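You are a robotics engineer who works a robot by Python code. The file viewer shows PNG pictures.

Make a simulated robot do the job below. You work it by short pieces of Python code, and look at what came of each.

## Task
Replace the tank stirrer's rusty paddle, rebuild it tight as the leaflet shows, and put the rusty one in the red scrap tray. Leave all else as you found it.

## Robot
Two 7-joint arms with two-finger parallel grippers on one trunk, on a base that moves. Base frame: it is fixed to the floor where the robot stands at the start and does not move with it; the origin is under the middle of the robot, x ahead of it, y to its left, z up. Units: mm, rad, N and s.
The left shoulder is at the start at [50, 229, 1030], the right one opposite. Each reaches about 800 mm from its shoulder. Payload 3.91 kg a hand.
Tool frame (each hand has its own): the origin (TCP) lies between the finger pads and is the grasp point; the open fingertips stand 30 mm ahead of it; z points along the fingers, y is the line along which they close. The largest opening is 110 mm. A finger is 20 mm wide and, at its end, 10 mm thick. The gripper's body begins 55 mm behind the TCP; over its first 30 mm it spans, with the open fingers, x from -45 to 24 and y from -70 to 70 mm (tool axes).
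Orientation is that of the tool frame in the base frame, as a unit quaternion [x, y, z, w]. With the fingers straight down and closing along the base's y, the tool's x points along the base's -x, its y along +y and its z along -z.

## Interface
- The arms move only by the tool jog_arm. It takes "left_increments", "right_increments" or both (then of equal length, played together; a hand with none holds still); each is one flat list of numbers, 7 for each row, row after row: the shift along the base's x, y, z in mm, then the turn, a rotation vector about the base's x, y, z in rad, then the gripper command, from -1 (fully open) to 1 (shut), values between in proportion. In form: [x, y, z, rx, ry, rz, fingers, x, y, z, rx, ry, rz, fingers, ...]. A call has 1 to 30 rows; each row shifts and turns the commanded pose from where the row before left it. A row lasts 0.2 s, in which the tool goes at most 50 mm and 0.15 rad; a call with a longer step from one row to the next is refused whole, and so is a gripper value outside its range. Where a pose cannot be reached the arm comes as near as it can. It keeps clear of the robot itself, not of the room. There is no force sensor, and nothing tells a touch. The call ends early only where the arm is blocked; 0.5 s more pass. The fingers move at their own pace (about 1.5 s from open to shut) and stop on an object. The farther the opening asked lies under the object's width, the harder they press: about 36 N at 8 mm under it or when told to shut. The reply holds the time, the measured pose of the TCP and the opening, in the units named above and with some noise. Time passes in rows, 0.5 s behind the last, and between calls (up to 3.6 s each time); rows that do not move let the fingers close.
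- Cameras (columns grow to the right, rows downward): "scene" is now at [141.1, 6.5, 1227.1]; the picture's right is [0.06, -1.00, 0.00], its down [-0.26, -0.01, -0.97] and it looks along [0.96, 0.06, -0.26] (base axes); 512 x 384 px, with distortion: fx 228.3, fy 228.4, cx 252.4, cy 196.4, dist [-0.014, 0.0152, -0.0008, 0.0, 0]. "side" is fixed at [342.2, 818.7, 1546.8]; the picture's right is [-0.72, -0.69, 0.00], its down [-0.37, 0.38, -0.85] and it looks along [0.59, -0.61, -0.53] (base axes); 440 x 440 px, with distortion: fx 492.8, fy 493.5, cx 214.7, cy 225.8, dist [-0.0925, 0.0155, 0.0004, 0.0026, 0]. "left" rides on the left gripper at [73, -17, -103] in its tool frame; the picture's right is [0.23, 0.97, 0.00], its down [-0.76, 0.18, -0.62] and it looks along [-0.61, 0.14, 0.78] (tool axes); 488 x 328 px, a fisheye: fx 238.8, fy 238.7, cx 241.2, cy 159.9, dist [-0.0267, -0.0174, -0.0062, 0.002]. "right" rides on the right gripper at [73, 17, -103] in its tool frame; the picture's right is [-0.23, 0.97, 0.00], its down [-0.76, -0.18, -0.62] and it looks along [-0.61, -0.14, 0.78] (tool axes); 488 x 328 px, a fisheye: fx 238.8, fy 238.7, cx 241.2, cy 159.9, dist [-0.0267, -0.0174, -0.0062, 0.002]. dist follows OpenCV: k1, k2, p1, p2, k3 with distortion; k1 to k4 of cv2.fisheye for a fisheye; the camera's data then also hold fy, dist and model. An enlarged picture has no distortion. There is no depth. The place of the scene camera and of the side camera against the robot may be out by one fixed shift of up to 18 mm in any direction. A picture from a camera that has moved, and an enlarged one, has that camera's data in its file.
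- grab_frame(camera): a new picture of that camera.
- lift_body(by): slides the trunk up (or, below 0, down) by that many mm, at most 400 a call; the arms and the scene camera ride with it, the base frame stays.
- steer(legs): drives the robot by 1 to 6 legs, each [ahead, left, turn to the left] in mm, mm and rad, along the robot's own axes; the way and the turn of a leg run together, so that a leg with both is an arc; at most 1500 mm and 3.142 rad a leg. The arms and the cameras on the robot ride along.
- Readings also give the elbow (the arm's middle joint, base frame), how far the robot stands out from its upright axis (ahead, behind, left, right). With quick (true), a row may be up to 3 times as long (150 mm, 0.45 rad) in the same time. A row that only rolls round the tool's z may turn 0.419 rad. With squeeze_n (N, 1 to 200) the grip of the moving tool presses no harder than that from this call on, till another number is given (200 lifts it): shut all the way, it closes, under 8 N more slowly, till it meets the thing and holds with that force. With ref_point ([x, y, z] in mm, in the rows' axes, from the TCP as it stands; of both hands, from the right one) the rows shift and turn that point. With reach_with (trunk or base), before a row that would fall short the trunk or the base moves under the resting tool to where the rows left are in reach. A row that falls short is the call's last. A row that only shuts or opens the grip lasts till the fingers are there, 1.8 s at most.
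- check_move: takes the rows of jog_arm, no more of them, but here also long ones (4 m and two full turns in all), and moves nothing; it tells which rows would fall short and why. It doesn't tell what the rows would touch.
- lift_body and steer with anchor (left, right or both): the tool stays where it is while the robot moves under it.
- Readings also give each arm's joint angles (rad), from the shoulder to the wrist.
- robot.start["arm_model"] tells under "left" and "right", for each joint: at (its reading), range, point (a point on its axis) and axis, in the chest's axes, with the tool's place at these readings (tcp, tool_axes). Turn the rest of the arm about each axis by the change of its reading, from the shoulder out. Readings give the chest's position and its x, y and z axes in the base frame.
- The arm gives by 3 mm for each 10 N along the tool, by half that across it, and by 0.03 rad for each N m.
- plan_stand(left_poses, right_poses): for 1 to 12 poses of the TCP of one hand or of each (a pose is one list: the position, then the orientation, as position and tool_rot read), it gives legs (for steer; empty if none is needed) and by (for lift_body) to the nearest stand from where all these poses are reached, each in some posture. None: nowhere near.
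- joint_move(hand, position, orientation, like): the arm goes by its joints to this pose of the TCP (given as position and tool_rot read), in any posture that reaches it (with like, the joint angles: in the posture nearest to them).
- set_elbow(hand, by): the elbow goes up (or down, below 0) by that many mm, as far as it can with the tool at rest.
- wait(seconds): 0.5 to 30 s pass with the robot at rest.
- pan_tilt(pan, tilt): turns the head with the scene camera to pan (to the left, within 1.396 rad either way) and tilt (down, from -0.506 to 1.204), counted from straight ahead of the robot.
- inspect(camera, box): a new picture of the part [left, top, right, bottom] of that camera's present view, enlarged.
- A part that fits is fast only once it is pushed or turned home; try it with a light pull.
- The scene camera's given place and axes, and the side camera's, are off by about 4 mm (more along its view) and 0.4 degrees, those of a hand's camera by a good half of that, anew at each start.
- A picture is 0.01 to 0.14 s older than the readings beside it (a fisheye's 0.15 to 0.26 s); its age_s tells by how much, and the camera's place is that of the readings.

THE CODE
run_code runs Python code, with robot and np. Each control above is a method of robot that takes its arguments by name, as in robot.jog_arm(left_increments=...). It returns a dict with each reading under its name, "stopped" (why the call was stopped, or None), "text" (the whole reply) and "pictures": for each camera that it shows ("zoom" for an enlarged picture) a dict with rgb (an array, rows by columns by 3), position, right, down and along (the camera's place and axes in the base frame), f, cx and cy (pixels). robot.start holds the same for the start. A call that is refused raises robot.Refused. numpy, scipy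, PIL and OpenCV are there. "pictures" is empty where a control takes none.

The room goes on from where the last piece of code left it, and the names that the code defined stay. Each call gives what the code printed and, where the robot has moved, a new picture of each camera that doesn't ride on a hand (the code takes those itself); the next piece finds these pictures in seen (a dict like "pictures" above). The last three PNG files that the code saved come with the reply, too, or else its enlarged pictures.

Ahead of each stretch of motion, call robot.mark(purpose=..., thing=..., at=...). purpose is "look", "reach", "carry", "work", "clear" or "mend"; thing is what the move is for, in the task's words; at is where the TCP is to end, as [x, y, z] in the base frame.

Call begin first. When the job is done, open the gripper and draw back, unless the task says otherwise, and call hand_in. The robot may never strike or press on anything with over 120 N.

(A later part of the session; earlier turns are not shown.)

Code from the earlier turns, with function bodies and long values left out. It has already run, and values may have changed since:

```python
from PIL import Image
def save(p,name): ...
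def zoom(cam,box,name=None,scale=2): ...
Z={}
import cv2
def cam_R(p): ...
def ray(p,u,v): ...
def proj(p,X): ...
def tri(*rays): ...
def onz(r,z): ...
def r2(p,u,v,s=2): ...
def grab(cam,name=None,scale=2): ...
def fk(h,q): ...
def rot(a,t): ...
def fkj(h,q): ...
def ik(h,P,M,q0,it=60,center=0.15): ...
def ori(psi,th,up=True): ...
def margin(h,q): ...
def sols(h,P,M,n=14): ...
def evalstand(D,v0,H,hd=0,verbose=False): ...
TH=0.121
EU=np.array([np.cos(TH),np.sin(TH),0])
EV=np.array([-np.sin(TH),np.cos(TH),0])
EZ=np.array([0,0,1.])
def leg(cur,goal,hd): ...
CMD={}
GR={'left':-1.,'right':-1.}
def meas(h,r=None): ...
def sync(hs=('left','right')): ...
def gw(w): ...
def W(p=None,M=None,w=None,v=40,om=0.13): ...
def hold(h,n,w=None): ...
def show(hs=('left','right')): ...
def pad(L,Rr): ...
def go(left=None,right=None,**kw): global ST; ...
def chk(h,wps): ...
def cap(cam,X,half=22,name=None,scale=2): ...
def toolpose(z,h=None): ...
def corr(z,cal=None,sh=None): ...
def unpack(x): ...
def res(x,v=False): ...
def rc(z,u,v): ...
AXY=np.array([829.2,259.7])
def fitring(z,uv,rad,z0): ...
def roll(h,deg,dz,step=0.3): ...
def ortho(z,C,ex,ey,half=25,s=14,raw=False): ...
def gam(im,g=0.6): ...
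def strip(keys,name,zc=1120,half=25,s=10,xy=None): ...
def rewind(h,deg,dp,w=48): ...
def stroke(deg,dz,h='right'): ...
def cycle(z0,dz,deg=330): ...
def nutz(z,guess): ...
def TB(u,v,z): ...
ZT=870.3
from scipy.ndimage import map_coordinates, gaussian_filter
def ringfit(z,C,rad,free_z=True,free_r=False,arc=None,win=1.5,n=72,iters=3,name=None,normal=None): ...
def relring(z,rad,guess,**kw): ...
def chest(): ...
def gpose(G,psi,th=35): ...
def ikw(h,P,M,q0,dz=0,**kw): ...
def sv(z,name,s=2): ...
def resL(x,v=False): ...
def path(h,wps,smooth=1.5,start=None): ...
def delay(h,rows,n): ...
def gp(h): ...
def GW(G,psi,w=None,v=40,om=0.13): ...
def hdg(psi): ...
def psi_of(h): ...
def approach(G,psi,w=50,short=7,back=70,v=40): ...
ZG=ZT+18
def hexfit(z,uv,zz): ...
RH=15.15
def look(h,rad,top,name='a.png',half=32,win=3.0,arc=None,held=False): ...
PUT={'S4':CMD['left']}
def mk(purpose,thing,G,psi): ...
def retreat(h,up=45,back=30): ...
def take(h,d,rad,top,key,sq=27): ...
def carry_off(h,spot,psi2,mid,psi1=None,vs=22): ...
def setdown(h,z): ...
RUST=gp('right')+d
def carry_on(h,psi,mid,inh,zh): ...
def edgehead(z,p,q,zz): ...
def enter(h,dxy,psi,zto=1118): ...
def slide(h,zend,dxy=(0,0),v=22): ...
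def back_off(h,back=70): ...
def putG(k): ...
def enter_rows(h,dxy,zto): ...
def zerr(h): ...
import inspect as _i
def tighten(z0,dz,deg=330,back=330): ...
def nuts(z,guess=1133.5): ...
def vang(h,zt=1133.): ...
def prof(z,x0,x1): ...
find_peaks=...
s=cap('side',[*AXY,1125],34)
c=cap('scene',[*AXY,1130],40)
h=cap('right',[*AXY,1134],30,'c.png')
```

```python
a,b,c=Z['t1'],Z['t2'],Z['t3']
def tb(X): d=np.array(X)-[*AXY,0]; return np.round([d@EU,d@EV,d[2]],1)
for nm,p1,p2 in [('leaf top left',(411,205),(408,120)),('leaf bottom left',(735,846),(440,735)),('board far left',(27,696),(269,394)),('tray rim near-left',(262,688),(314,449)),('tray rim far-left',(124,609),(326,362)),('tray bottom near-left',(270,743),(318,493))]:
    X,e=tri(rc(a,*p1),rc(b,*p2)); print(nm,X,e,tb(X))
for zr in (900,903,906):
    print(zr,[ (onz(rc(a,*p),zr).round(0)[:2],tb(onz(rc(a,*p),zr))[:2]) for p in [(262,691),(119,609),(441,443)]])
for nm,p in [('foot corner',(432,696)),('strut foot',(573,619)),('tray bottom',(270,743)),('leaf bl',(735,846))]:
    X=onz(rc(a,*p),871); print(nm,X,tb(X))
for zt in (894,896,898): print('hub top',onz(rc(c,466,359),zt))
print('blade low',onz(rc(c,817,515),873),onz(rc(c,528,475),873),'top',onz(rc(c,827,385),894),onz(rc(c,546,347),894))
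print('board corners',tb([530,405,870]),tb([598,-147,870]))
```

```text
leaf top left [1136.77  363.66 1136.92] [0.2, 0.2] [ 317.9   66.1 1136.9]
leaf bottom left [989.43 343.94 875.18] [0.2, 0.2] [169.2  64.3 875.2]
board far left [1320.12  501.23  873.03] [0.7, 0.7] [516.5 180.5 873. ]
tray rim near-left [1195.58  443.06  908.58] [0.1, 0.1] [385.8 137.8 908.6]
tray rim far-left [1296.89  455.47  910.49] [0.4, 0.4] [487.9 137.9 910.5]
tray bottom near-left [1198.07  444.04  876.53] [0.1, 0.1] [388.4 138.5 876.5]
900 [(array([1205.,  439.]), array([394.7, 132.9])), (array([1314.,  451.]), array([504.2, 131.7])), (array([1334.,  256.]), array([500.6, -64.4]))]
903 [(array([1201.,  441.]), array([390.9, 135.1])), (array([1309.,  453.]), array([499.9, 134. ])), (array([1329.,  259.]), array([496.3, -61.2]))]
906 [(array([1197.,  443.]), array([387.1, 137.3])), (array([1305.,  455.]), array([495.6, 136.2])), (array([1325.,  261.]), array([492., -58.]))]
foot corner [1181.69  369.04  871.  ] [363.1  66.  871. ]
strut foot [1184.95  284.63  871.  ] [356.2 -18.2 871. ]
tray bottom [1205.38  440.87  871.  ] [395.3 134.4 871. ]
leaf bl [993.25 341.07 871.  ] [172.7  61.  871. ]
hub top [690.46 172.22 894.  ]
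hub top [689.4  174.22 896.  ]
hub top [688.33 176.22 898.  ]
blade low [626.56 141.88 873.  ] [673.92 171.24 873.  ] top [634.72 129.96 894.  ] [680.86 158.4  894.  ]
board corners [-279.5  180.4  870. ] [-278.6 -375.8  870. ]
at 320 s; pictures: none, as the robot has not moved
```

```python
for k,z in Z.items():
    if isinstance(z,dict) and 'along' in z:
        al=np.array(z['along']); 
        if z.get('cam') in ('scene',None) or abs(al[2])<0.5: print(k,z.get('cam'),np.round(z['position']),np.round(al,2),np.asarray(z['rgb']).shape,round(z['f']))
p=robot.start['pictures']; print(p.keys())
Image.fromarray(cv2.resize(np.asarray(p['scene']['rgb']),None,fx=2,fy=2,interpolation=cv2.INTER_CUBIC)).save('a.png')
print(robot.start['text'][:1500])
```

```text
s1 scene [ 141.    6. 1227.] [ 0.96  0.06 -0.26] (384, 512, 3) 1456
s2 scene [ 141.    6. 1227.] [ 0.96  0.06 -0.26] (384, 512, 3) 1455
s3 scene [ 141.    6. 1227.] [ 0.96  0.06 -0.26] (384, 512, 3) 389
e1 scene [ 103.   19. 1149.] [ 0.48  0.12 -0.87] (384, 512, 3) 971
e2 scene [ 103.   19. 1149.] [ 0.48  0.12 -0.87] (384, 512, 3) 1167
f1 scene [ 358.  232. 1348.] [ 0.81  0.01 -0.58] (384, 512, 3) 1349
f2 scene [ 358.  232. 1348.] [ 0.81  0.01 -0.58] (384, 512, 3) 1347
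f3 scene [ 358.  232. 1348.] [ 0.81  0.01 -0.58] (384, 512, 3) 971
n3 scene [ 358.  232. 1412.] [ 0.81  0.01 -0.58] (384, 512, 3) 1030
n6 scene [ 358.  232. 1412.] [ 0.81  0.01 -0.58] (384, 512, 3) 1030
n8 scene [ 359.  233. 1412.] [ 0.81  0.01 -0.58] (384, 512, 3) 1030
n10 scene [ 360.  233. 1414.] [ 0.81  0.01 -0.58] (384, 512, 3) 1031
n12 scene [ 358.  232. 1415.] [ 0.81  0.01 -0.58] (384, 512, 3) 1031
n14 scene [ 358.  232. 1412.] [ 0.81  0.01 -0.58] (384, 512, 3) 1030
n16 scene [ 358.  233. 1412.] [ 0.81  0.01 -0.58] (384, 512, 3) 1018
n18 scene [ 358.  232. 1411.] [ 0.81  0.01 -0.58] (384, 512, 3) 1030
t2 scene [ 365.  232. 1434.] [ 0.91  0.01 -0.41] (384, 512, 3) 833
n19 scene [ 358.  232. 1416.] [ 0.81  0.01 -0.58] (384, 512, 3) 1018
t4 scene [ 358.  232. 1416.] [ 0.81  0.01 -0.58] (384, 512, 3) 1026
t6 scene [ 358.  232. 1416.] [ 0.81  0.01 -0.58] (384, 512, 3) 1025
t8 scene [ 358.  232. 1416.] [ 0.81  0.01 -0.58] (384, 512, 3) 1013
t10 scene [ 358.  233. 1416.] [ 0.81  0.01 -0.58] (384, 512, 3) 1013
u3 scene [ 358.  232. 1412.] [ 0.81  0.01 -0.58] (384, 512, 3) 1031
u6 scene [ 358.  232. 1412.] [ 0.81  0.01 -0.58] (384, 512, 3) 1031
v2 scene [ 358.  232. 1412.] [ 0.81  0.01 -0.58] (384, 512, 3) 1013
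a4 scene [ 365.  232. 1259.] [ 0.91  0.01 -0.41] (384, 512, 3) 1030
a6 scene [ 365.  232. 1259.] [ 0.91  0.01 -0.41] (384, 512, 3) 1030
b1 scene [ 365.  232. 1259.] [ 0.91  0.01 -0.41] (384, 512, 3) 1030
c1 scene [ 365.  232. 1258.] [ 0.91  0.01 -0.41] (384, 512, 3) 1027
c3 scene [ 365.  232. 1258.] [ 0.91  0.01 -0.41] (384, 512, 3) 1027
c4 scene [ 363.  232. 1260.] [ 0.91  0.01 -0.4 ] (384, 512, 3) 1024
c6 scene [ 365.  232. 1255.] [ 0.91  0.01 -0.41] (384, 512, 3) 1013
h2 scene [ 365.  232. 1259.] [ 0.91  0.01 -0.41] (384, 512, 3) 1030
h3 scene [ 365.  232. 1258.] [ 0.91  0.01 -0.41] (384, 512, 3) 1028
h4 scene [ 365.  232. 1258.] [ 0.91  0.01 -0.41] (384, 512, 3) 1023
pre_tight_side None [ 342.  819. 1547.] [ 0.59 -0.61 -0.53] (440, 440, 3) 493
pre_tight_scene scene [ 365.  232. 1432.] [ 0.91  0.01 -0.41] (384, 512, 3) 815
dict_keys(['scene', 'right', 'left', 'side'])
time_s: 0.0
left_position: [319.7, 265.9, 1068.5]
left_tool_rot: [0.0, 1.0, -0.001, 0.0]
left_width: 109.7
left_joint angles: [-0.222, 2.194, 0.773, 2.028, -0.812, 1.674, -2.325]
left_elbow: [104.4, 474.1, 1212.1]
right_position: [352.6, -25.8, 1081.4]
right_tool_rot: [0.0, 1.0, 0.0, 0.0]
right_width: 110.0
right_joint angles: [1.934, 0.281, -1.189, 1.681, -1.134, 1.981, -1.581]
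right_elbow: [331.0, -298.9, 1144.6]
trunk travel left (down, up): [-250.0, 253.0]
robot x, y, heading: [-0.8, -0.4, 0.003]
stands out: [405.0, 295.0, 546.0, 361.0]
chest position: [0.8, -0.6, 1029.5]
chest axes: [[1.0, 0.0, 0.0], [0.0, 1.0, 0.0], [0.0, 0.0, 1.0]]
head pan, tilt: [0.058, 0.262]
at 320 s; pictures: a.png
```

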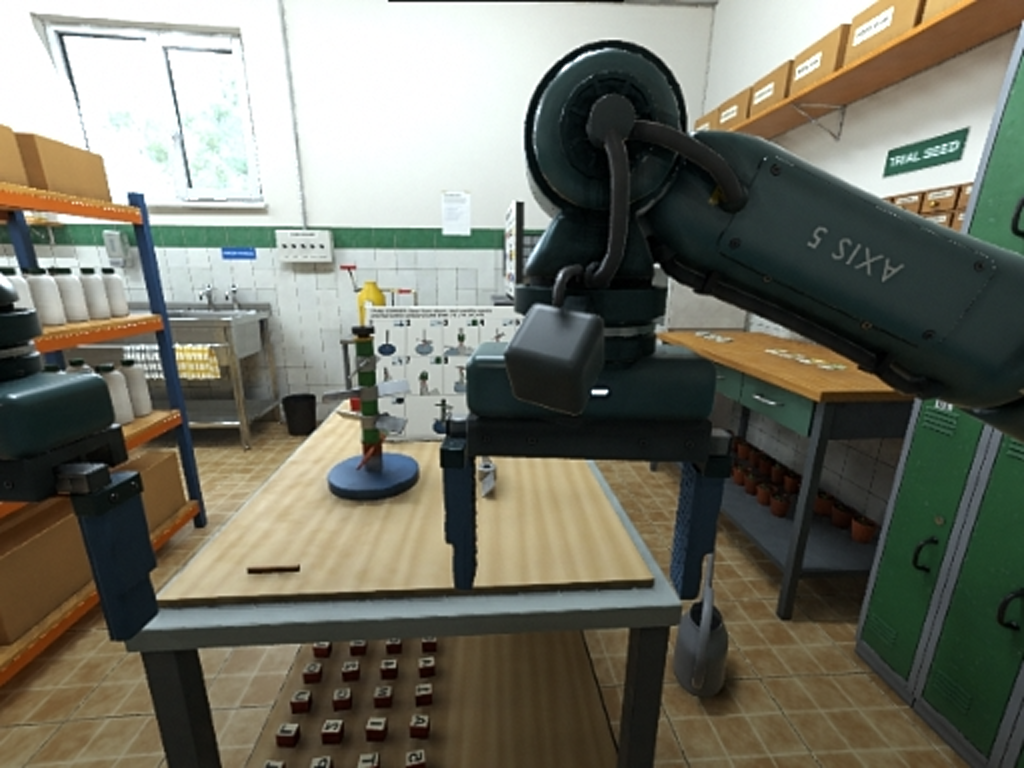

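```python
p=CMD['right'][0].copy()
go(right=path('right',[W(p+[0,0,3],v=2)],smooth=1)); show(['right'])
s=cap('side',[*AXY,1125],34)
for z in (Z['n4'],s):
    g=np.linalg.norm(np.gradient(gaussian_filter(prof(z,-3,3),(2,0)),axis=0),axis=1); pk,_=find_peaks(g,prominence=0.12); print(np.round(1148-pk/20,2))
GRU=np.array([690.3,172.5,889.3]); MR=ori(62,60); PRU=GRU-20*MR[:,2]
wps=[W([730,165,1180],ori(-5,86),50),W([668,128,1060],ori(55,64)),W(PRU-75*MR[:,2],MR),W(PRU-42*MR[:,2],MR,v=20)]
r=chk('right',[W(p+[0,0,30])]+wps)
strip(['n4',s],'a.png',zc=1125,half=22)
```

```text
right p [ 829.   259.8 1147.8] err [ 0.5  0.5 -3.6] roterr [-0.16 -0.03  0.39] w 34.8 q [ 1.76 -0.02 -1.7   0.65 -1.35  1.64  2.02] elb [ 601.   65. 1311.]
t 321.1 chest [226.5, 228.9, 1254.6] stopped None
[1142.85 1142.25 1141.6  1135.   1130.9  1130.3  1123.25 1112.25 1111.7  1111.35 1108.55 1108.15 1107.5  1106.85 1103.8 ]
[1142.9  1142.15 1141.6  1135.1  1131.1  1130.35 1129.95 1112.85 1112.5  1112.   1111.45 1111.1  1108.25 1107.45 1107.1  1103.85 1102.  ]
every row is in reach
at 321 s; pictures: scene, side, a.png
```

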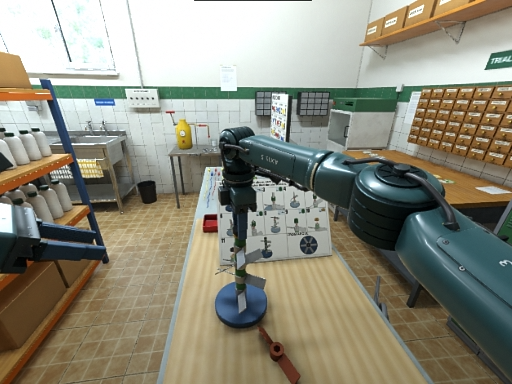

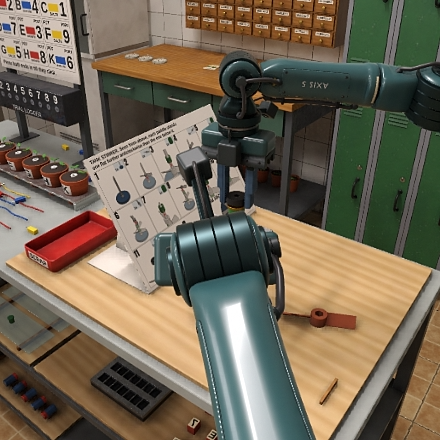

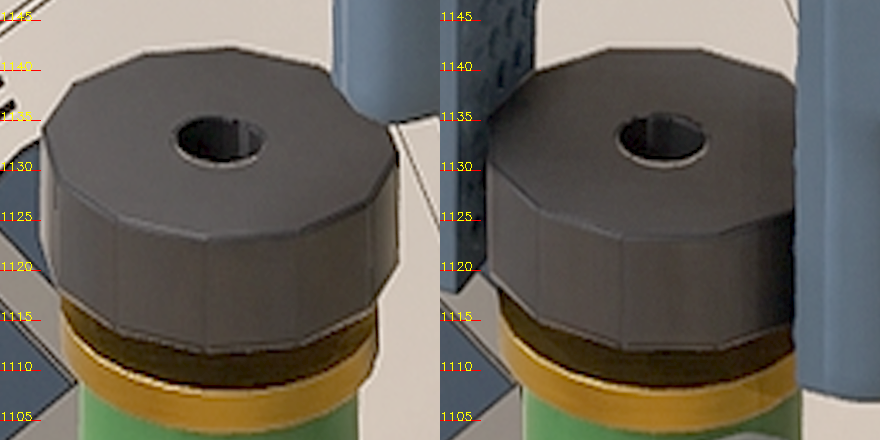

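```python
p=CMD['right'][0].copy()
robot.mark(purpose='clear',thing='nut',at=[float(x) for x in p+[0,0,28]])
a=hold('right',1,50); GR['right']=gw(50)
go(right=np.vstack([a,path('right',[W(p+[0,0,28],v=18)],smooth=1)]))
robot.mark(purpose='reach',thing='rusty paddle',at=[float(x) for x in PRU])
go(right=path('right',wps)); show(['right'])
h=cap('right',[690.3,172.5,894.3],32); tp,tM=toolpose(h)
c,rr,q=ringfit(h,[690.3,172.5,894.3],RH,win=3,iters=2,free_z=False); c,rr,q=ringfit(h,c,RH,win=1,iters=2,free_z=False,free_r=True,name='c.png')
print(c,rr,q,'tool-cmd',tp-CMD['right'][0])
s=cap('side',[*AXY,1125],34); strip(['n4',s],'a.png',zc=1125,half=22)
cap('side',[690,172,900],90,'b.png');
```

```text
right p [673.5 146.3 942.7] err [-2.25  1.17 -0.29] roterr [0.26 0.4  0.07] w 49.7 q [ 1.36  0.91 -1.81  2.   -1.99  0.75  0.25] elb [ 523. -202. 1202.]
t 327.8 chest [226.6, 228.8, 1252.0] stopped None
[690.69 171.03 894.3 ] 15.785207410722489 0.9722222222222222 tool-cmd [-1.57  1.31  0.36]
at 328 s; pictures: scene, side, c.png, a.png, b.png
```

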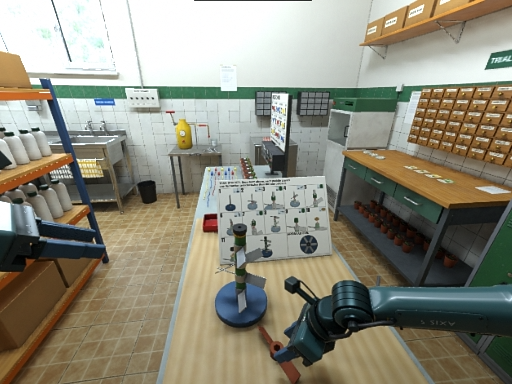

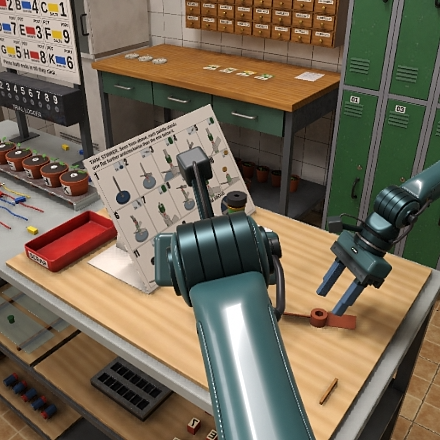

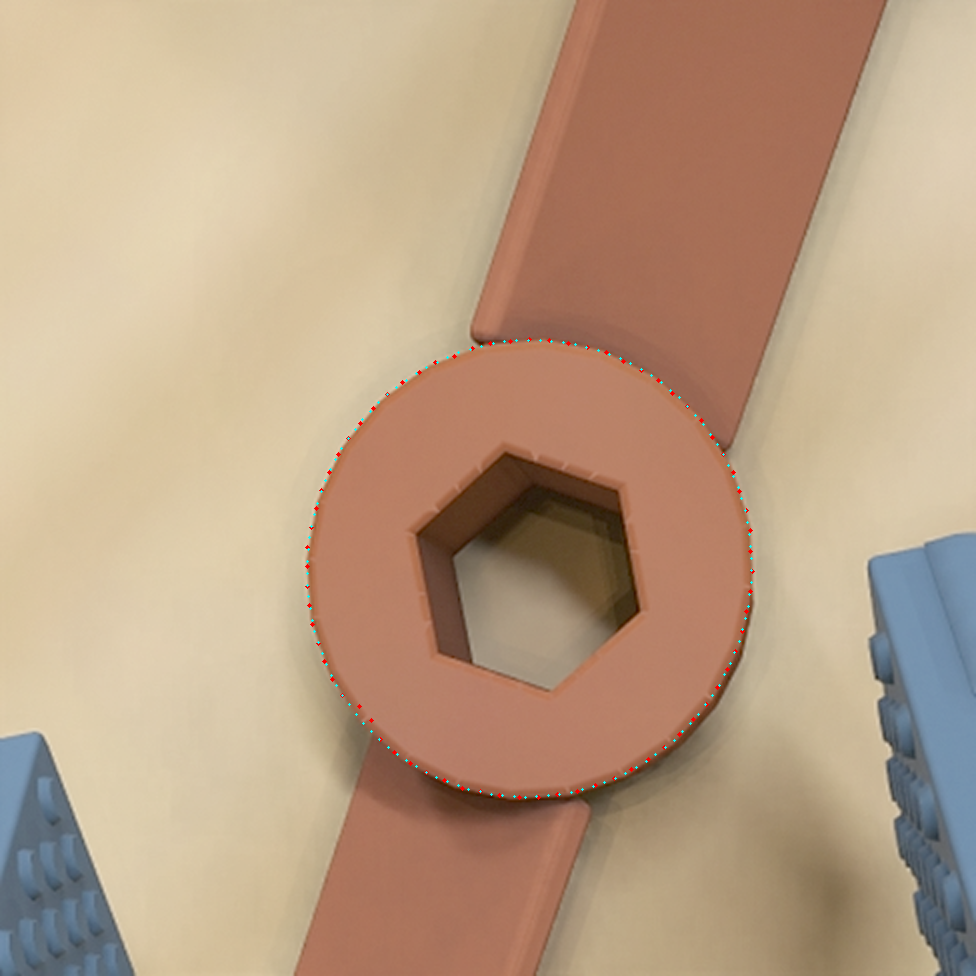

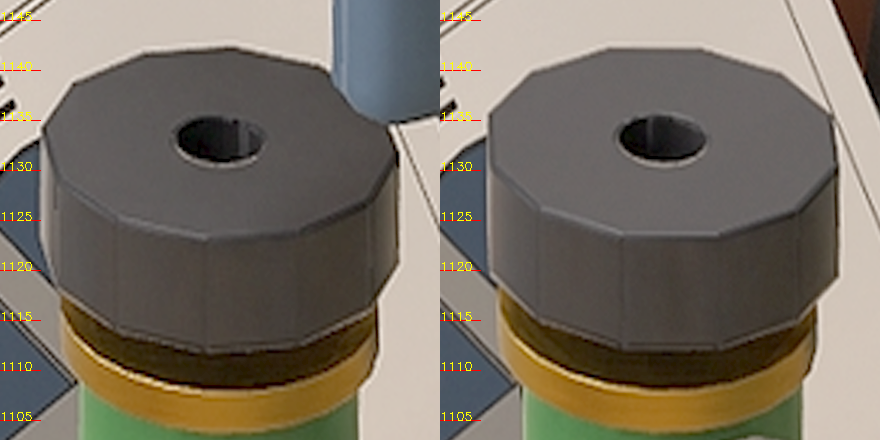

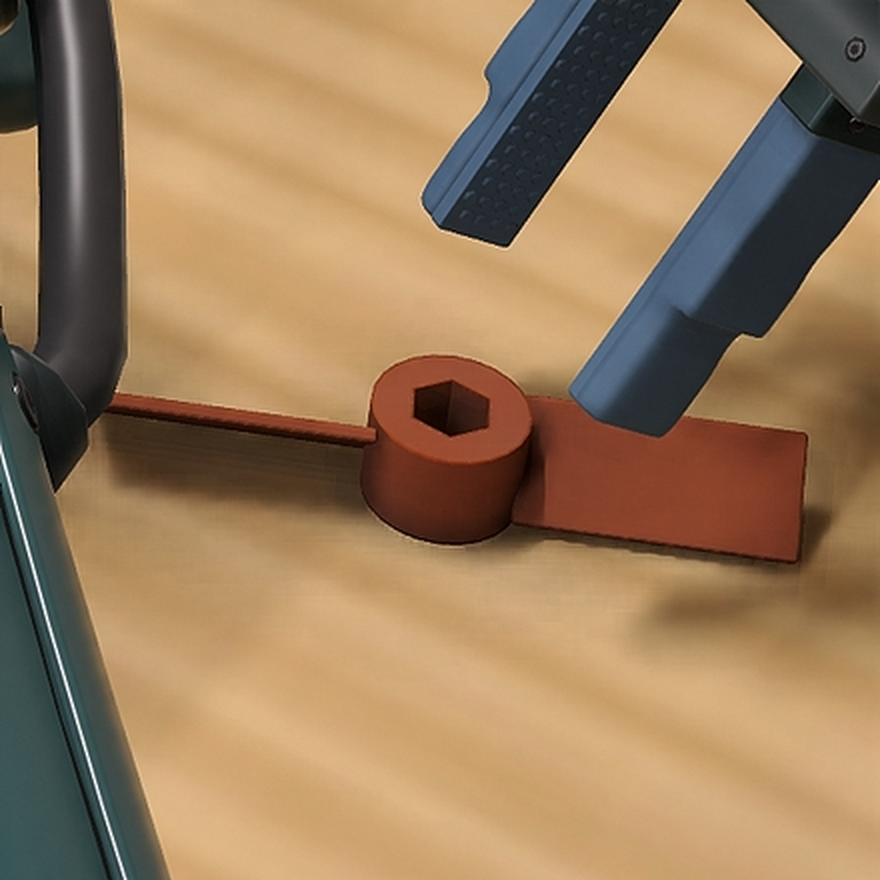

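```python
GRU=np.array([691.8,170.2,889.3]); PRU=GRU-20*MR[:,2]
go(right=path('right',[W(PRU-15*MR[:,2],MR,v=16),W(PRU,MR,v=8)],smooth=1))
go(right=hold('right',1,0),squeeze_n=30); show(['right'])
h=cap('right',[690.3,172.5,894.3],32,'c.png')
cap('side',[690,172,900],90,'b.png');
```

```text
right p [685.9 161.6 906.4] err [-1.21  0.23 -0.22] roterr [0.16 0.34 0.05] w 28.6 q [ 1.28  0.81 -1.81  1.88 -2.04  0.7   0.25] elb [ 538. -185. 1184.]
t 330.3 chest [226.6, 228.8, 1252.0] stopped None
at 330 s; pictures: scene, side, c.png, b.png
```

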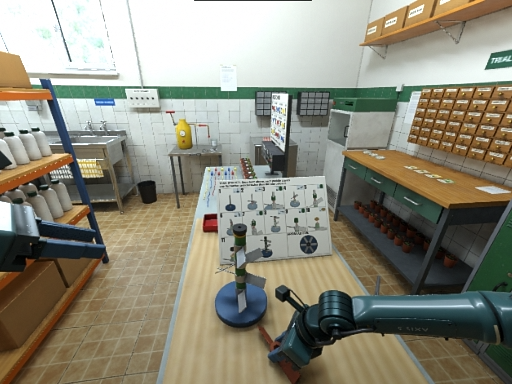

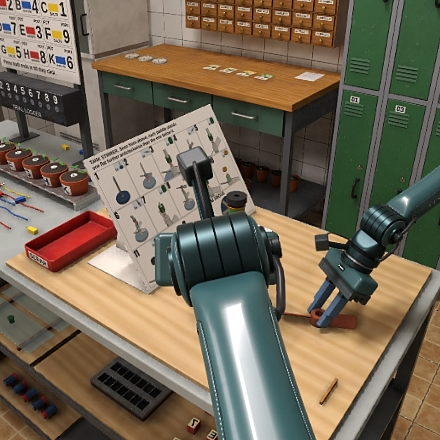

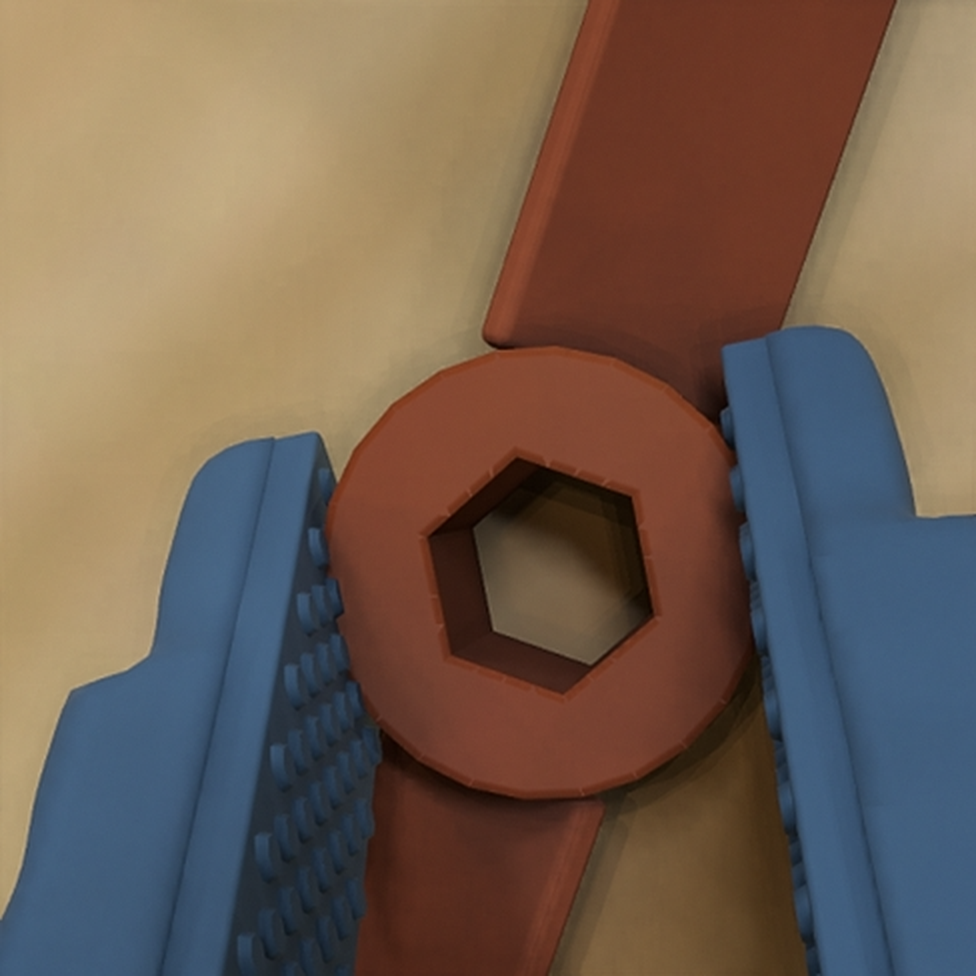

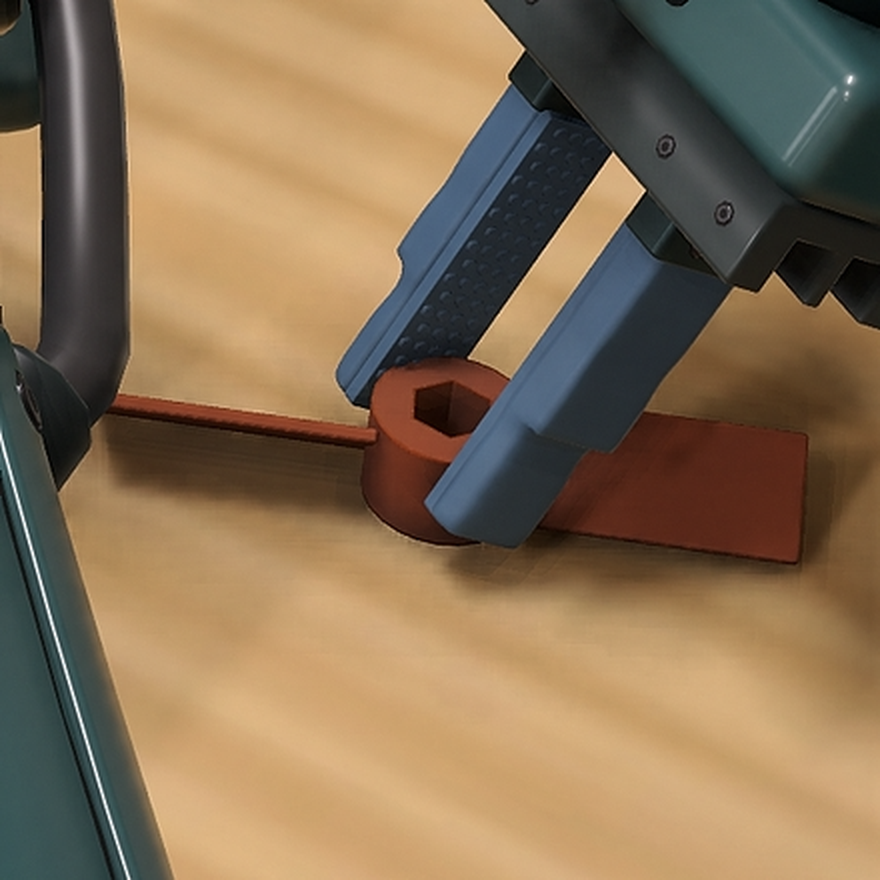

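```python
GT=TB(437,42,893); MT=ori(np.degrees(TH)-61,60); PT=GT-20*MT[:,2]
robot.mark(purpose='carry',thing='rusty paddle',at=[float(x) for x in PT])
MC=ori(35,60); PC=np.array([655,200,1195])-20*MC[:,2]
wps=[W(PRU+[-4,-3,30],MR,v=18),W(PRU+[-35,-8,130],ori(55,60)),W(PC,MC)]
r=chk('right',wps)
if 'every row' in r['text']:
    go(right=path('right',wps)); show(['right'])
    robot.mark(purpose='look',thing='floor on the way to the red scrap tray',at=[float(x) for x in PC])
    ST=robot.pan_tilt(pan=1.2,tilt=0.85)
    a=grab('scene'); Z['floor']=a
    Image.fromarray(cv2.resize(np.asarray(a['rgb']),None,fx=2,fy=2,interpolation=cv2.INTER_CUBIC)).save('a.png')
    print(ST['text'])
```

```text
every row is in reach
right p [ 645.5  196.1 1212.6] err [-1.31  1.84  0.28] roterr [ 0.1   0.27 -0.13] w 28.6 q [ 1.87  0.72 -1.45  2.16 -1.63  1.41  0.99] elb [ 556. -156. 1329.]
t 332.9 chest [225.9, 228.7, 1254.4] stopped None
time_s: 334.8
left_position: [647.3, 501.0, 1219.3]
left_tool_rot: [0.82, -0.339, 0.427, 0.175]
left_width: 50.1
left_joint angles: [1.962, 1.396, -1.738, 2.128, -1.218, 0.773, -0.218]
left_elbow: [285.9, 767.9, 1279.1]
right_position: [645.9, 196.2, 1212.2]
right_tool_rot: [0.922, 0.29, 0.245, -0.08]
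right_width: 28.6
right_joint angles: [1.868, 0.717, -1.447, 2.161, -1.635, 1.408, 0.986]
right_elbow: [556.1, -155.7, 1329.0]
trunk travel left (down, up): [-474.0, 29.0]
robot x, y, heading: [222.8, 228.4, 0.107]
stands out: [495.0, 295.0, 594.0, 479.0]
chest position: [225.9, 228.6, 1254.4]
chest axes: [[0.9941, 0.108, -0.0001], [-0.108, 0.9941, 0.0], [0.0001, 0.0, 1.0]]
head pan, tilt: [1.199, 0.848]
at 335 s; pictures: scene, side, a.png
```

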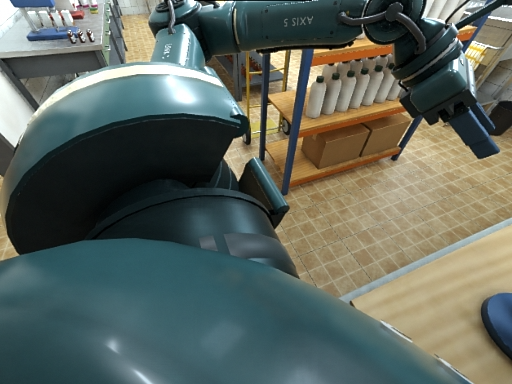

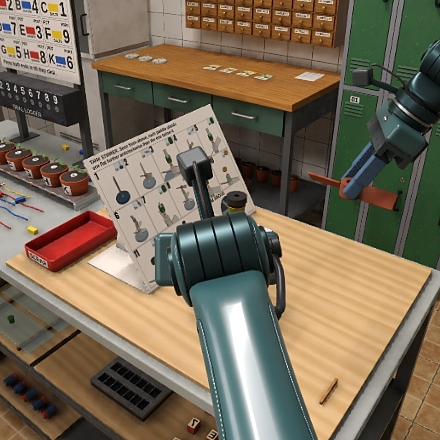

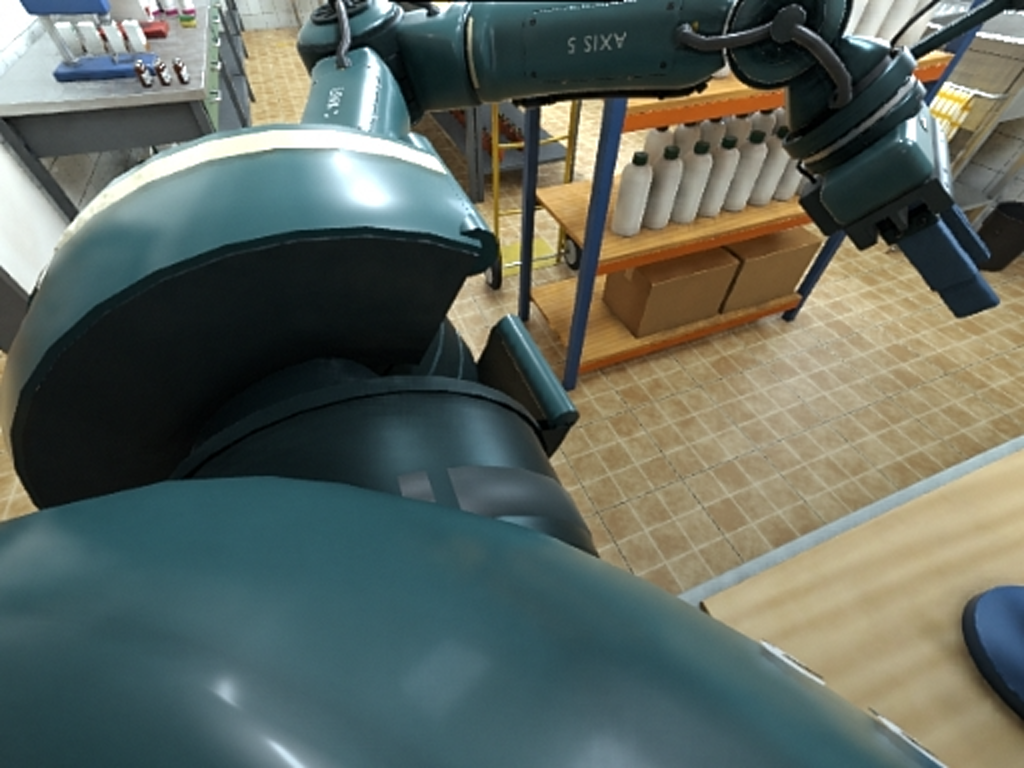

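```python
a=Z['floor']; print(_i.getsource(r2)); print({k:v for k,v in a.items() if k!='rgb'})
for nm,p in [('shelf near leg',(569,389)),('shelf far leg',(789,321)),('shelf back leg',(524,322)),('trolley wheel',(493,290)),('bench corner floor',(255,100)),('floor near',(680,590)),('left wall base',(5,352))]:
    X=onz(rc(a,*p),0); print(nm,X.round(),tb(X))
for nm,p in [('bench top corner',(203,92)),('bench top left',(0,115))]:
    X=onz(rc(a,*p),850); print(nm,X.round(),tb(X))
X=onz(rc(a,678,597),860); print('table corner',X,tb(X))
```

```text
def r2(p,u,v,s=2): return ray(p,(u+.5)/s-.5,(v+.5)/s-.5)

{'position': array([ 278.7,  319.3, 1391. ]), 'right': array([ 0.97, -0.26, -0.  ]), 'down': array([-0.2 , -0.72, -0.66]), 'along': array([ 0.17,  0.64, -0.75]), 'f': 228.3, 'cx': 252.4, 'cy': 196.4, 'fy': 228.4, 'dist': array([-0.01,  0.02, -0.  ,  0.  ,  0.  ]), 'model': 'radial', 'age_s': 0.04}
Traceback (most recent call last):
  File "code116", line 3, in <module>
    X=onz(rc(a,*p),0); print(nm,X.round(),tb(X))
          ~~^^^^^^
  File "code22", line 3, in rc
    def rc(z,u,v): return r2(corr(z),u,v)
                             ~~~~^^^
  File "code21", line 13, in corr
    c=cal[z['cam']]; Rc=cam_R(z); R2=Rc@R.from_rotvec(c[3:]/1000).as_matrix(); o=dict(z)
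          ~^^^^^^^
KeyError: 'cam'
at 335 s; pictures: none, as the robot has not moved
```

```python
a['cam']='scene'
for nm,p in [('shelf near leg',(569,389)),('shelf far leg',(789,321)),('shelf back leg',(524,322)),('trolley wheel',(493,290)),('bench corner floor',(255,100)),('floor near',(680,590)),('left wall base',(5,352))]:
    X=onz(rc(a,*p),0); print(nm,X.round(),tb(X))
for nm,p in [('bench top corner',(203,92)),('bench top left',(0,115))]:
    X=onz(rc(a,*p),850); print(nm,X.round(),tb(X))
X=onz(rc(a,678,597),860); print('table corner',X,tb(X))
cur=np.array(ST['robot x, y, heading']); print(tb([cur[0],cur[1],0]))
```

```text
shelf near leg [ 861. 1426.   -0.] [ 172.8 1153.9   -0. ]
shelf far leg [2012. 1553.    0.] [1330.6 1141.2    0. ]
shelf back leg [ 806. 1875.    0.] [ 172.3 1606.1    0. ]
trolley wheel [ 728. 2152.    0.] [ 127.7 1890.9    0. ]
bench corner floor [-660. 5495.    0.] [-846.7 5377.     0. ]
floor near [898. 595.   0.] [108.6 324.3   0. ]
left wall base [-1431.  2274.     0.] [-2000.6  2272.      0. ]
bench top corner [-275. 2465.  850.] [-829.7 2322.1  850. ]
bench top left [-847. 2332.  850.] [-1414.1  2259.1   850. ]
table corner [511.46 410.03 860.  ] [-297.3  187.6  860. ]
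[-605.7   42.1    0. ]
at 335 s; pictures: none, as the robot has not moved
```

```python
robot.mark(purpose='carry',thing='rusty paddle',at=[float(x) for x in PT])
ST=robot.pan_tilt(pan=0.0,tilt=0.7)
cur=np.array(ST['robot x, y, heading'])
g1=np.r_[TB(-672,205,0)[:2],TH]; g2=np.r_[TB(-302,575,0)[:2],TH-np.pi/2]; g3=np.r_[TB(420,575,0)[:2],TH-np.pi/2]
legs=[leg(cur,g1,g1[2]),leg(g1,g2,g2[2]),leg(g2,g3,g3[2])]; print(np.round(legs,3))
ST=robot.steer(legs=legs); print(ST['text']); sync()
cur=np.array(ST['robot x, y, heading']); print(tb([cur[0],cur[1],0]),np.degrees(cur[2]-TH))
```

```text
[[-67.39 162.41   0.01]
 [ -0.   581.2   -1.57]
 [  0.   722.     0.  ]]
time_s: 350.0
left_position: [1464.3, 498.8, 1217.9]
left_tool_rot: [-0.356, 0.813, -0.186, -0.422]
left_width: 50.1
left_joint angles: [1.962, 1.396, -1.738, 2.128, -1.218, 0.773, -0.22]
left_elbow: [1717.5, 868.9, 1277.2]
right_position: [1159.2, 489.6, 1212.3]
right_tool_rot: [0.865, -0.429, 0.232, 0.114]
right_width: 28.6
right_joint angles: [1.868, 0.717, -1.447, 2.161, -1.635, 1.408, 0.986]
right_elbow: [804.8, 567.0, 1332.4]
trunk travel left (down, up): [-475.0, 28.0]
robot x, y, heading: [1170.4, 908.2, -1.426]
stands out: [495.0, 295.0, 595.0, 479.0]
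chest position: [1176.2, 910.3, 1254.6]
chest axes: [[0.1469, -0.9891, -0.0001], [0.9891, 0.1469, -0.0006], [0.0006, 0.0, 1.0]]
head pan, tilt: [0.002, 0.7]
cut short: leg 2
[417.  602.6   0. ] -88.63657090673836
at 350 s; pictures: scene, side
```

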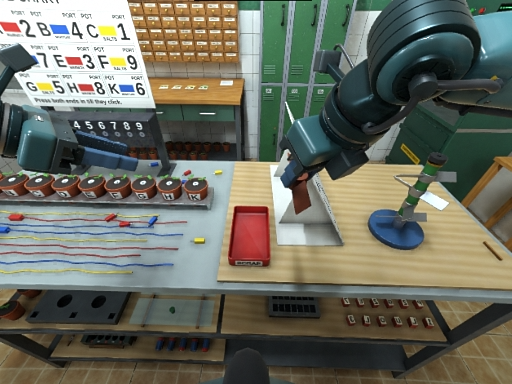

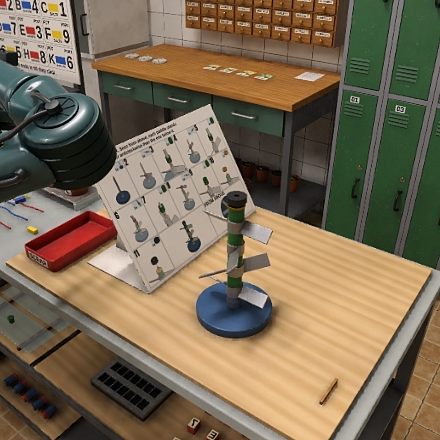

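```python
print(ST['stopped'])
z=zoom('scene',[205,180,345,285],'a.png',2); z['cam']='scene'; Z['t5']=z
z=cap('side',[*AXY,1000],175,'b.png'); Z['fin_side']=z
z=zoom('side',[95,100,260,295],'c.png',2)
```

```text
None
at 350 s; pictures: a.png, b.png, c.png
```

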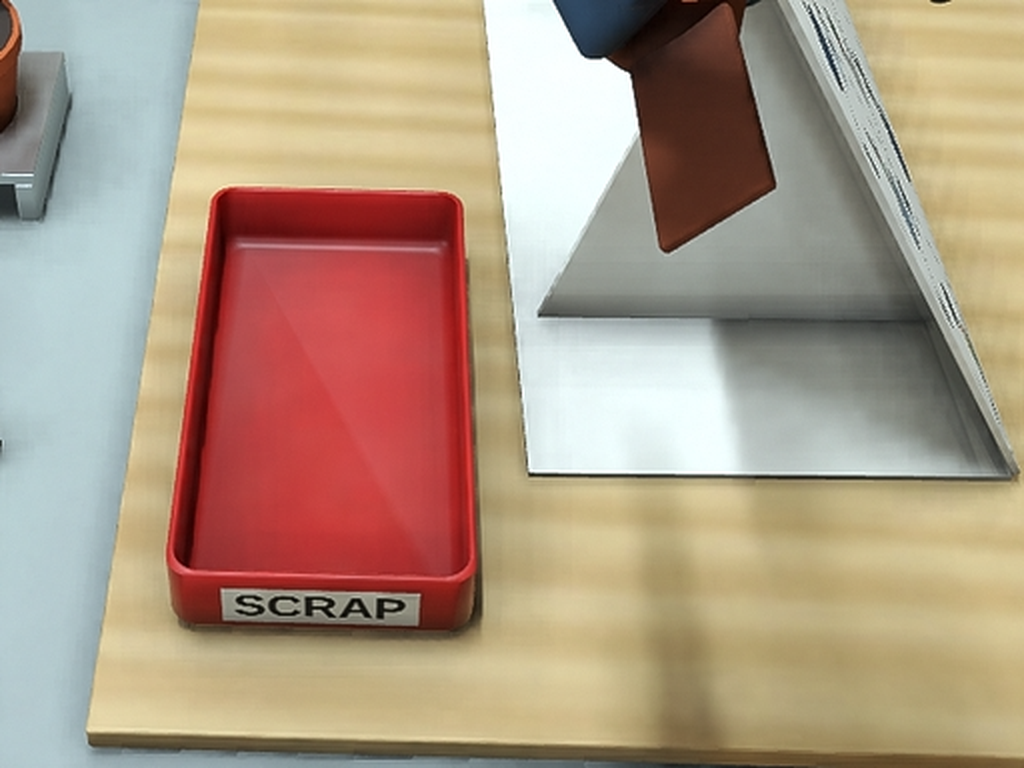

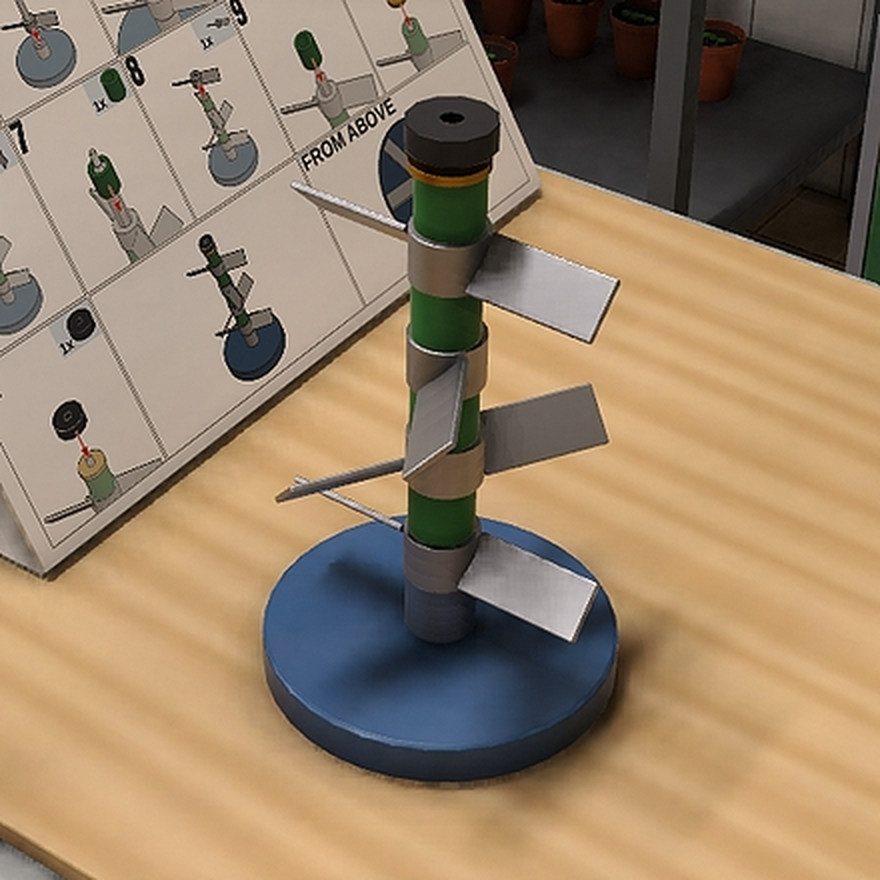

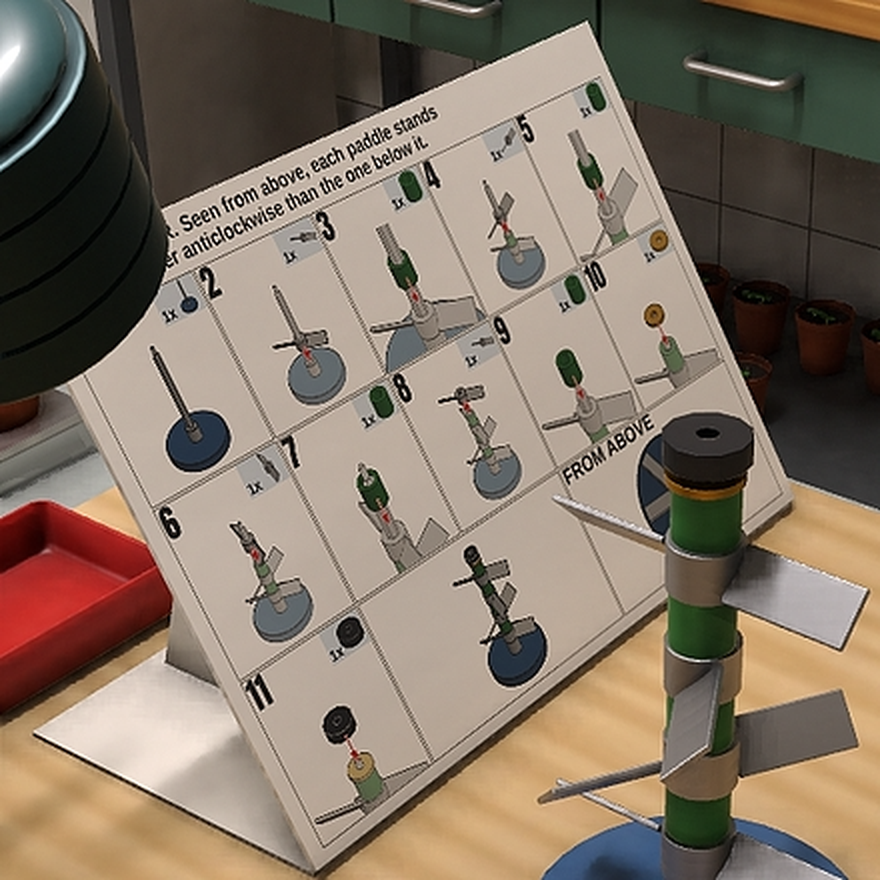

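```python
z=Z['t5']
for nm,p in [('near-left(img)',(166,573)),('near-right',(477,580)),('far-left',(212,186)),('far-right',(464,193))]:
    X=onz(rc(z,*p),907); print(nm,X.round(),tb(X))
for nm,p in [('board corner',(88,733)),('foot corner',(528,472)),('leaf bl',(1016,478))]:
    X=onz(rc(z,*p),871.5); print(nm,X.round(),tb(X))
def armclear(P,M,q):
    q,e,pts=ikw('right',P,M,q); L=np.array([TB(318,v,1137) for v in np.linspace(-370,66,60)])
    out=[]
    for a_,b_ in zip(pts[:-1],pts[1:]):
        S=a_+np.outer(np.linspace(0,1,20),b_-a_); out.append(np.linalg.norm(S[:,None]-L[None],axis=2).min())
    return q,np.round(out),[tb(x).round() for x in pts]
q=np.array(ST['right_joint angles'])
for hd in (-61,-70):
  MT=ori(np.degrees(TH)+hd,60)
  for G in (TB(440,110,1170),TB(440,55,1050),TB(440,50,893)):
    q2,o,pts=armclear(G-20*MT[:,2],MT,q); print(hd,G.round(),q2,o,pts[3:])
```

```text
near-left(img) [1308.  462.  907.] [499.9 143.1 907. ]
near-right [1200.  449.  907.] [391.3 143.4 907. ]
far-left [1333.  264.  907.] [500.6 -56.1 907. ]
far-right [1223.  253.  907.] [389.6 -54.2 907. ]
board corner [1328.  506.  872.] [525.1 184.  871.5]
foot corner [1185.  373.  872.] [366.5  69.1 871.5]
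leaf bl [994. 348. 872.] [173.9  67.5 871.5]
Traceback (most recent call last):
  File "code120", line 7, in armclear
    q,e,pts=ikw('right',P,M,q); L=np.array([TB(318,v,1137) for v in np.linspace(-370,66,60)])
            ~~~^^^^^^^^^^^^^^^
  File "code39", line 13, in ikw
    c,A=chest(); c=c+[0,0,dz]; q,e,pts=ik(h,A.T@(np.array(P)-c),A.T@M,q0,**kw); return q,e,pts@A.T+c
                                       ~~^^^^^^^^^^^^^^^^^^^^^^^^^^^^^^^^^^^^^
  File "code12", line 17, in ik
    p,m,pts,J=fkj(h,q); e=np.r_[P-p,R.from_matrix(M@m.T).as_rotvec()*300]
              ~~~^^^^^
  File "code12", line 9, in fkj
    pts[i]=Rm@PT[h][i]+t; ax[i]=Rm@AX[h][i]
              ~~^^^
IndexError: only integers, slices (`:`), ellipsis (`...`), numpy.newaxis (`None`) and integer or boolean arrays are valid indices
at 350 s; pictures: none, as the robot has not moved
```

```python
am=robot.start['arm_model']
PT={h:np.array(am[h]['point'],float) for h in ('left','right')}
q=np.array(ST['right_joint angles'])
for hd in (-61,-68):
  MT=ori(np.degrees(TH)+hd,60); q2=q
  for G in (TB(440,120,1170),TB(443,55,1050),TB(443,48,960),TB(443,48,893)):
    q2,o,pts=armclear(G-20*MT[:,2],MT,q2); print(hd,G.round(),q2,o,pts[3],pts[5])
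print(tb(CMD['right'][0]),psi_of('right')-np.degrees(TH), tb(CMD['left'][0]))
```

```text
-61 [1251.  432. 1170.] [ 1.9   0.42 -1.63  1.85 -1.7   1.26  1.01] [501. 455. 369. 306. 265. 223.] [  94.  270. 1348.] [ 389.  212. 1352.]
-61 [1262.  368. 1050.] [ 1.6   0.37 -1.68  1.63 -1.95  1.12  0.9 ] [501. 440. 303. 216. 140. 114.] [ 111.  249. 1261.] [ 392.  147. 1232.]
-61 [1263.  361.  960.] [ 1.4   0.34 -1.7   1.53 -2.14  1.02  0.9 ] [501. 435. 279. 185.  95. 103.] [ 119.  252. 1201.] [ 392.  140. 1142.]
-61 [1263.  361.  893.] [ 1.26  0.3  -1.71  1.43 -2.26  0.93  0.89] [501. 433. 271. 181. 107. 122.] [ 130.  260. 1159.] [ 392.  140. 1075.]
-68 [1251.  432. 1170.] [ 1.94  0.39 -1.66  1.84 -1.71  1.29  1.15] [501. 455. 369. 308. 270. 229.] [ 105.  270. 1359.] [ 401.  217. 1352.]
-68 [1262.  368. 1050.] [ 1.63  0.33 -1.71  1.63 -1.98  1.15  1.06] [501. 439. 298. 214. 147. 123.] [ 121.  247. 1269.] [ 404.  152. 1232.]
-68 [1263.  361.  960.] [ 1.42  0.31 -1.74  1.53 -2.17  1.06  1.06] [501. 433. 272. 179. 102. 114.] [ 129.  248. 1208.] [ 404.  145. 1142.]
-68 [1263.  361.  893.] [ 1.28  0.27 -1.75  1.43 -2.29  0.98  1.07] [501. 431. 262. 174. 112. 132.] [ 139.  256. 1165.] [ 404.  145. 1075.]
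[ 355.3  188.4 1212.3] -59.4806213009618 [ 659.3  160.7 1217.9]
at 350 s; pictures: none, as the robot has not moved
```

```python
MT=ori(np.degrees(TH)-72,60); GT=TB(446,51,893)
def TP(G): return np.array(G)-20*MT[:,2]
robot.mark(purpose='carry',thing='rusty paddle',at=[float(x) for x in TP(GT)])
wps=[W(TP(TB(442,125,1165)),MT),W(TP(TB(447,66,1050)),MT),W(TP(TB(446,53,975)),MT,v=30),W(TP(TB(446,51,935)),MT,v=20)]
r=chk('right',wps+[W(TP(GT),MT)])
if 'every row' in r['text']:
    go(right=path('right',wps)); show(['right'])
    h=grab('right'); h['cam']='right'; Z['t6h']=h
    Image.fromarray(cv2.resize(np.asarray(h['rgb']),None,fx=2,fy=2,interpolation=cv2.INTER_CUBIC)).save('c.png')
    Z['t6s']=cap('side',TB(446,51,905),130,'b.png'); Z['t6c']=cap('scene',TB(446,51,905),150,'a.png')
```

```text
every row is in reach
right p [1259.9  372.3  951.9] err [-1.67 -0.93 -0.42] roterr [0.03 0.03 0.08] w 28.6 q [ 1.43  0.26 -1.82  1.5  -2.21  1.03  1.2 ] elb [ 938.  518. 1207.]
t 352.8 chest [1175.3, 909.5, 1254.6] stopped None
at 353 s; pictures: scene, side, c.png, b.png, a.png
```

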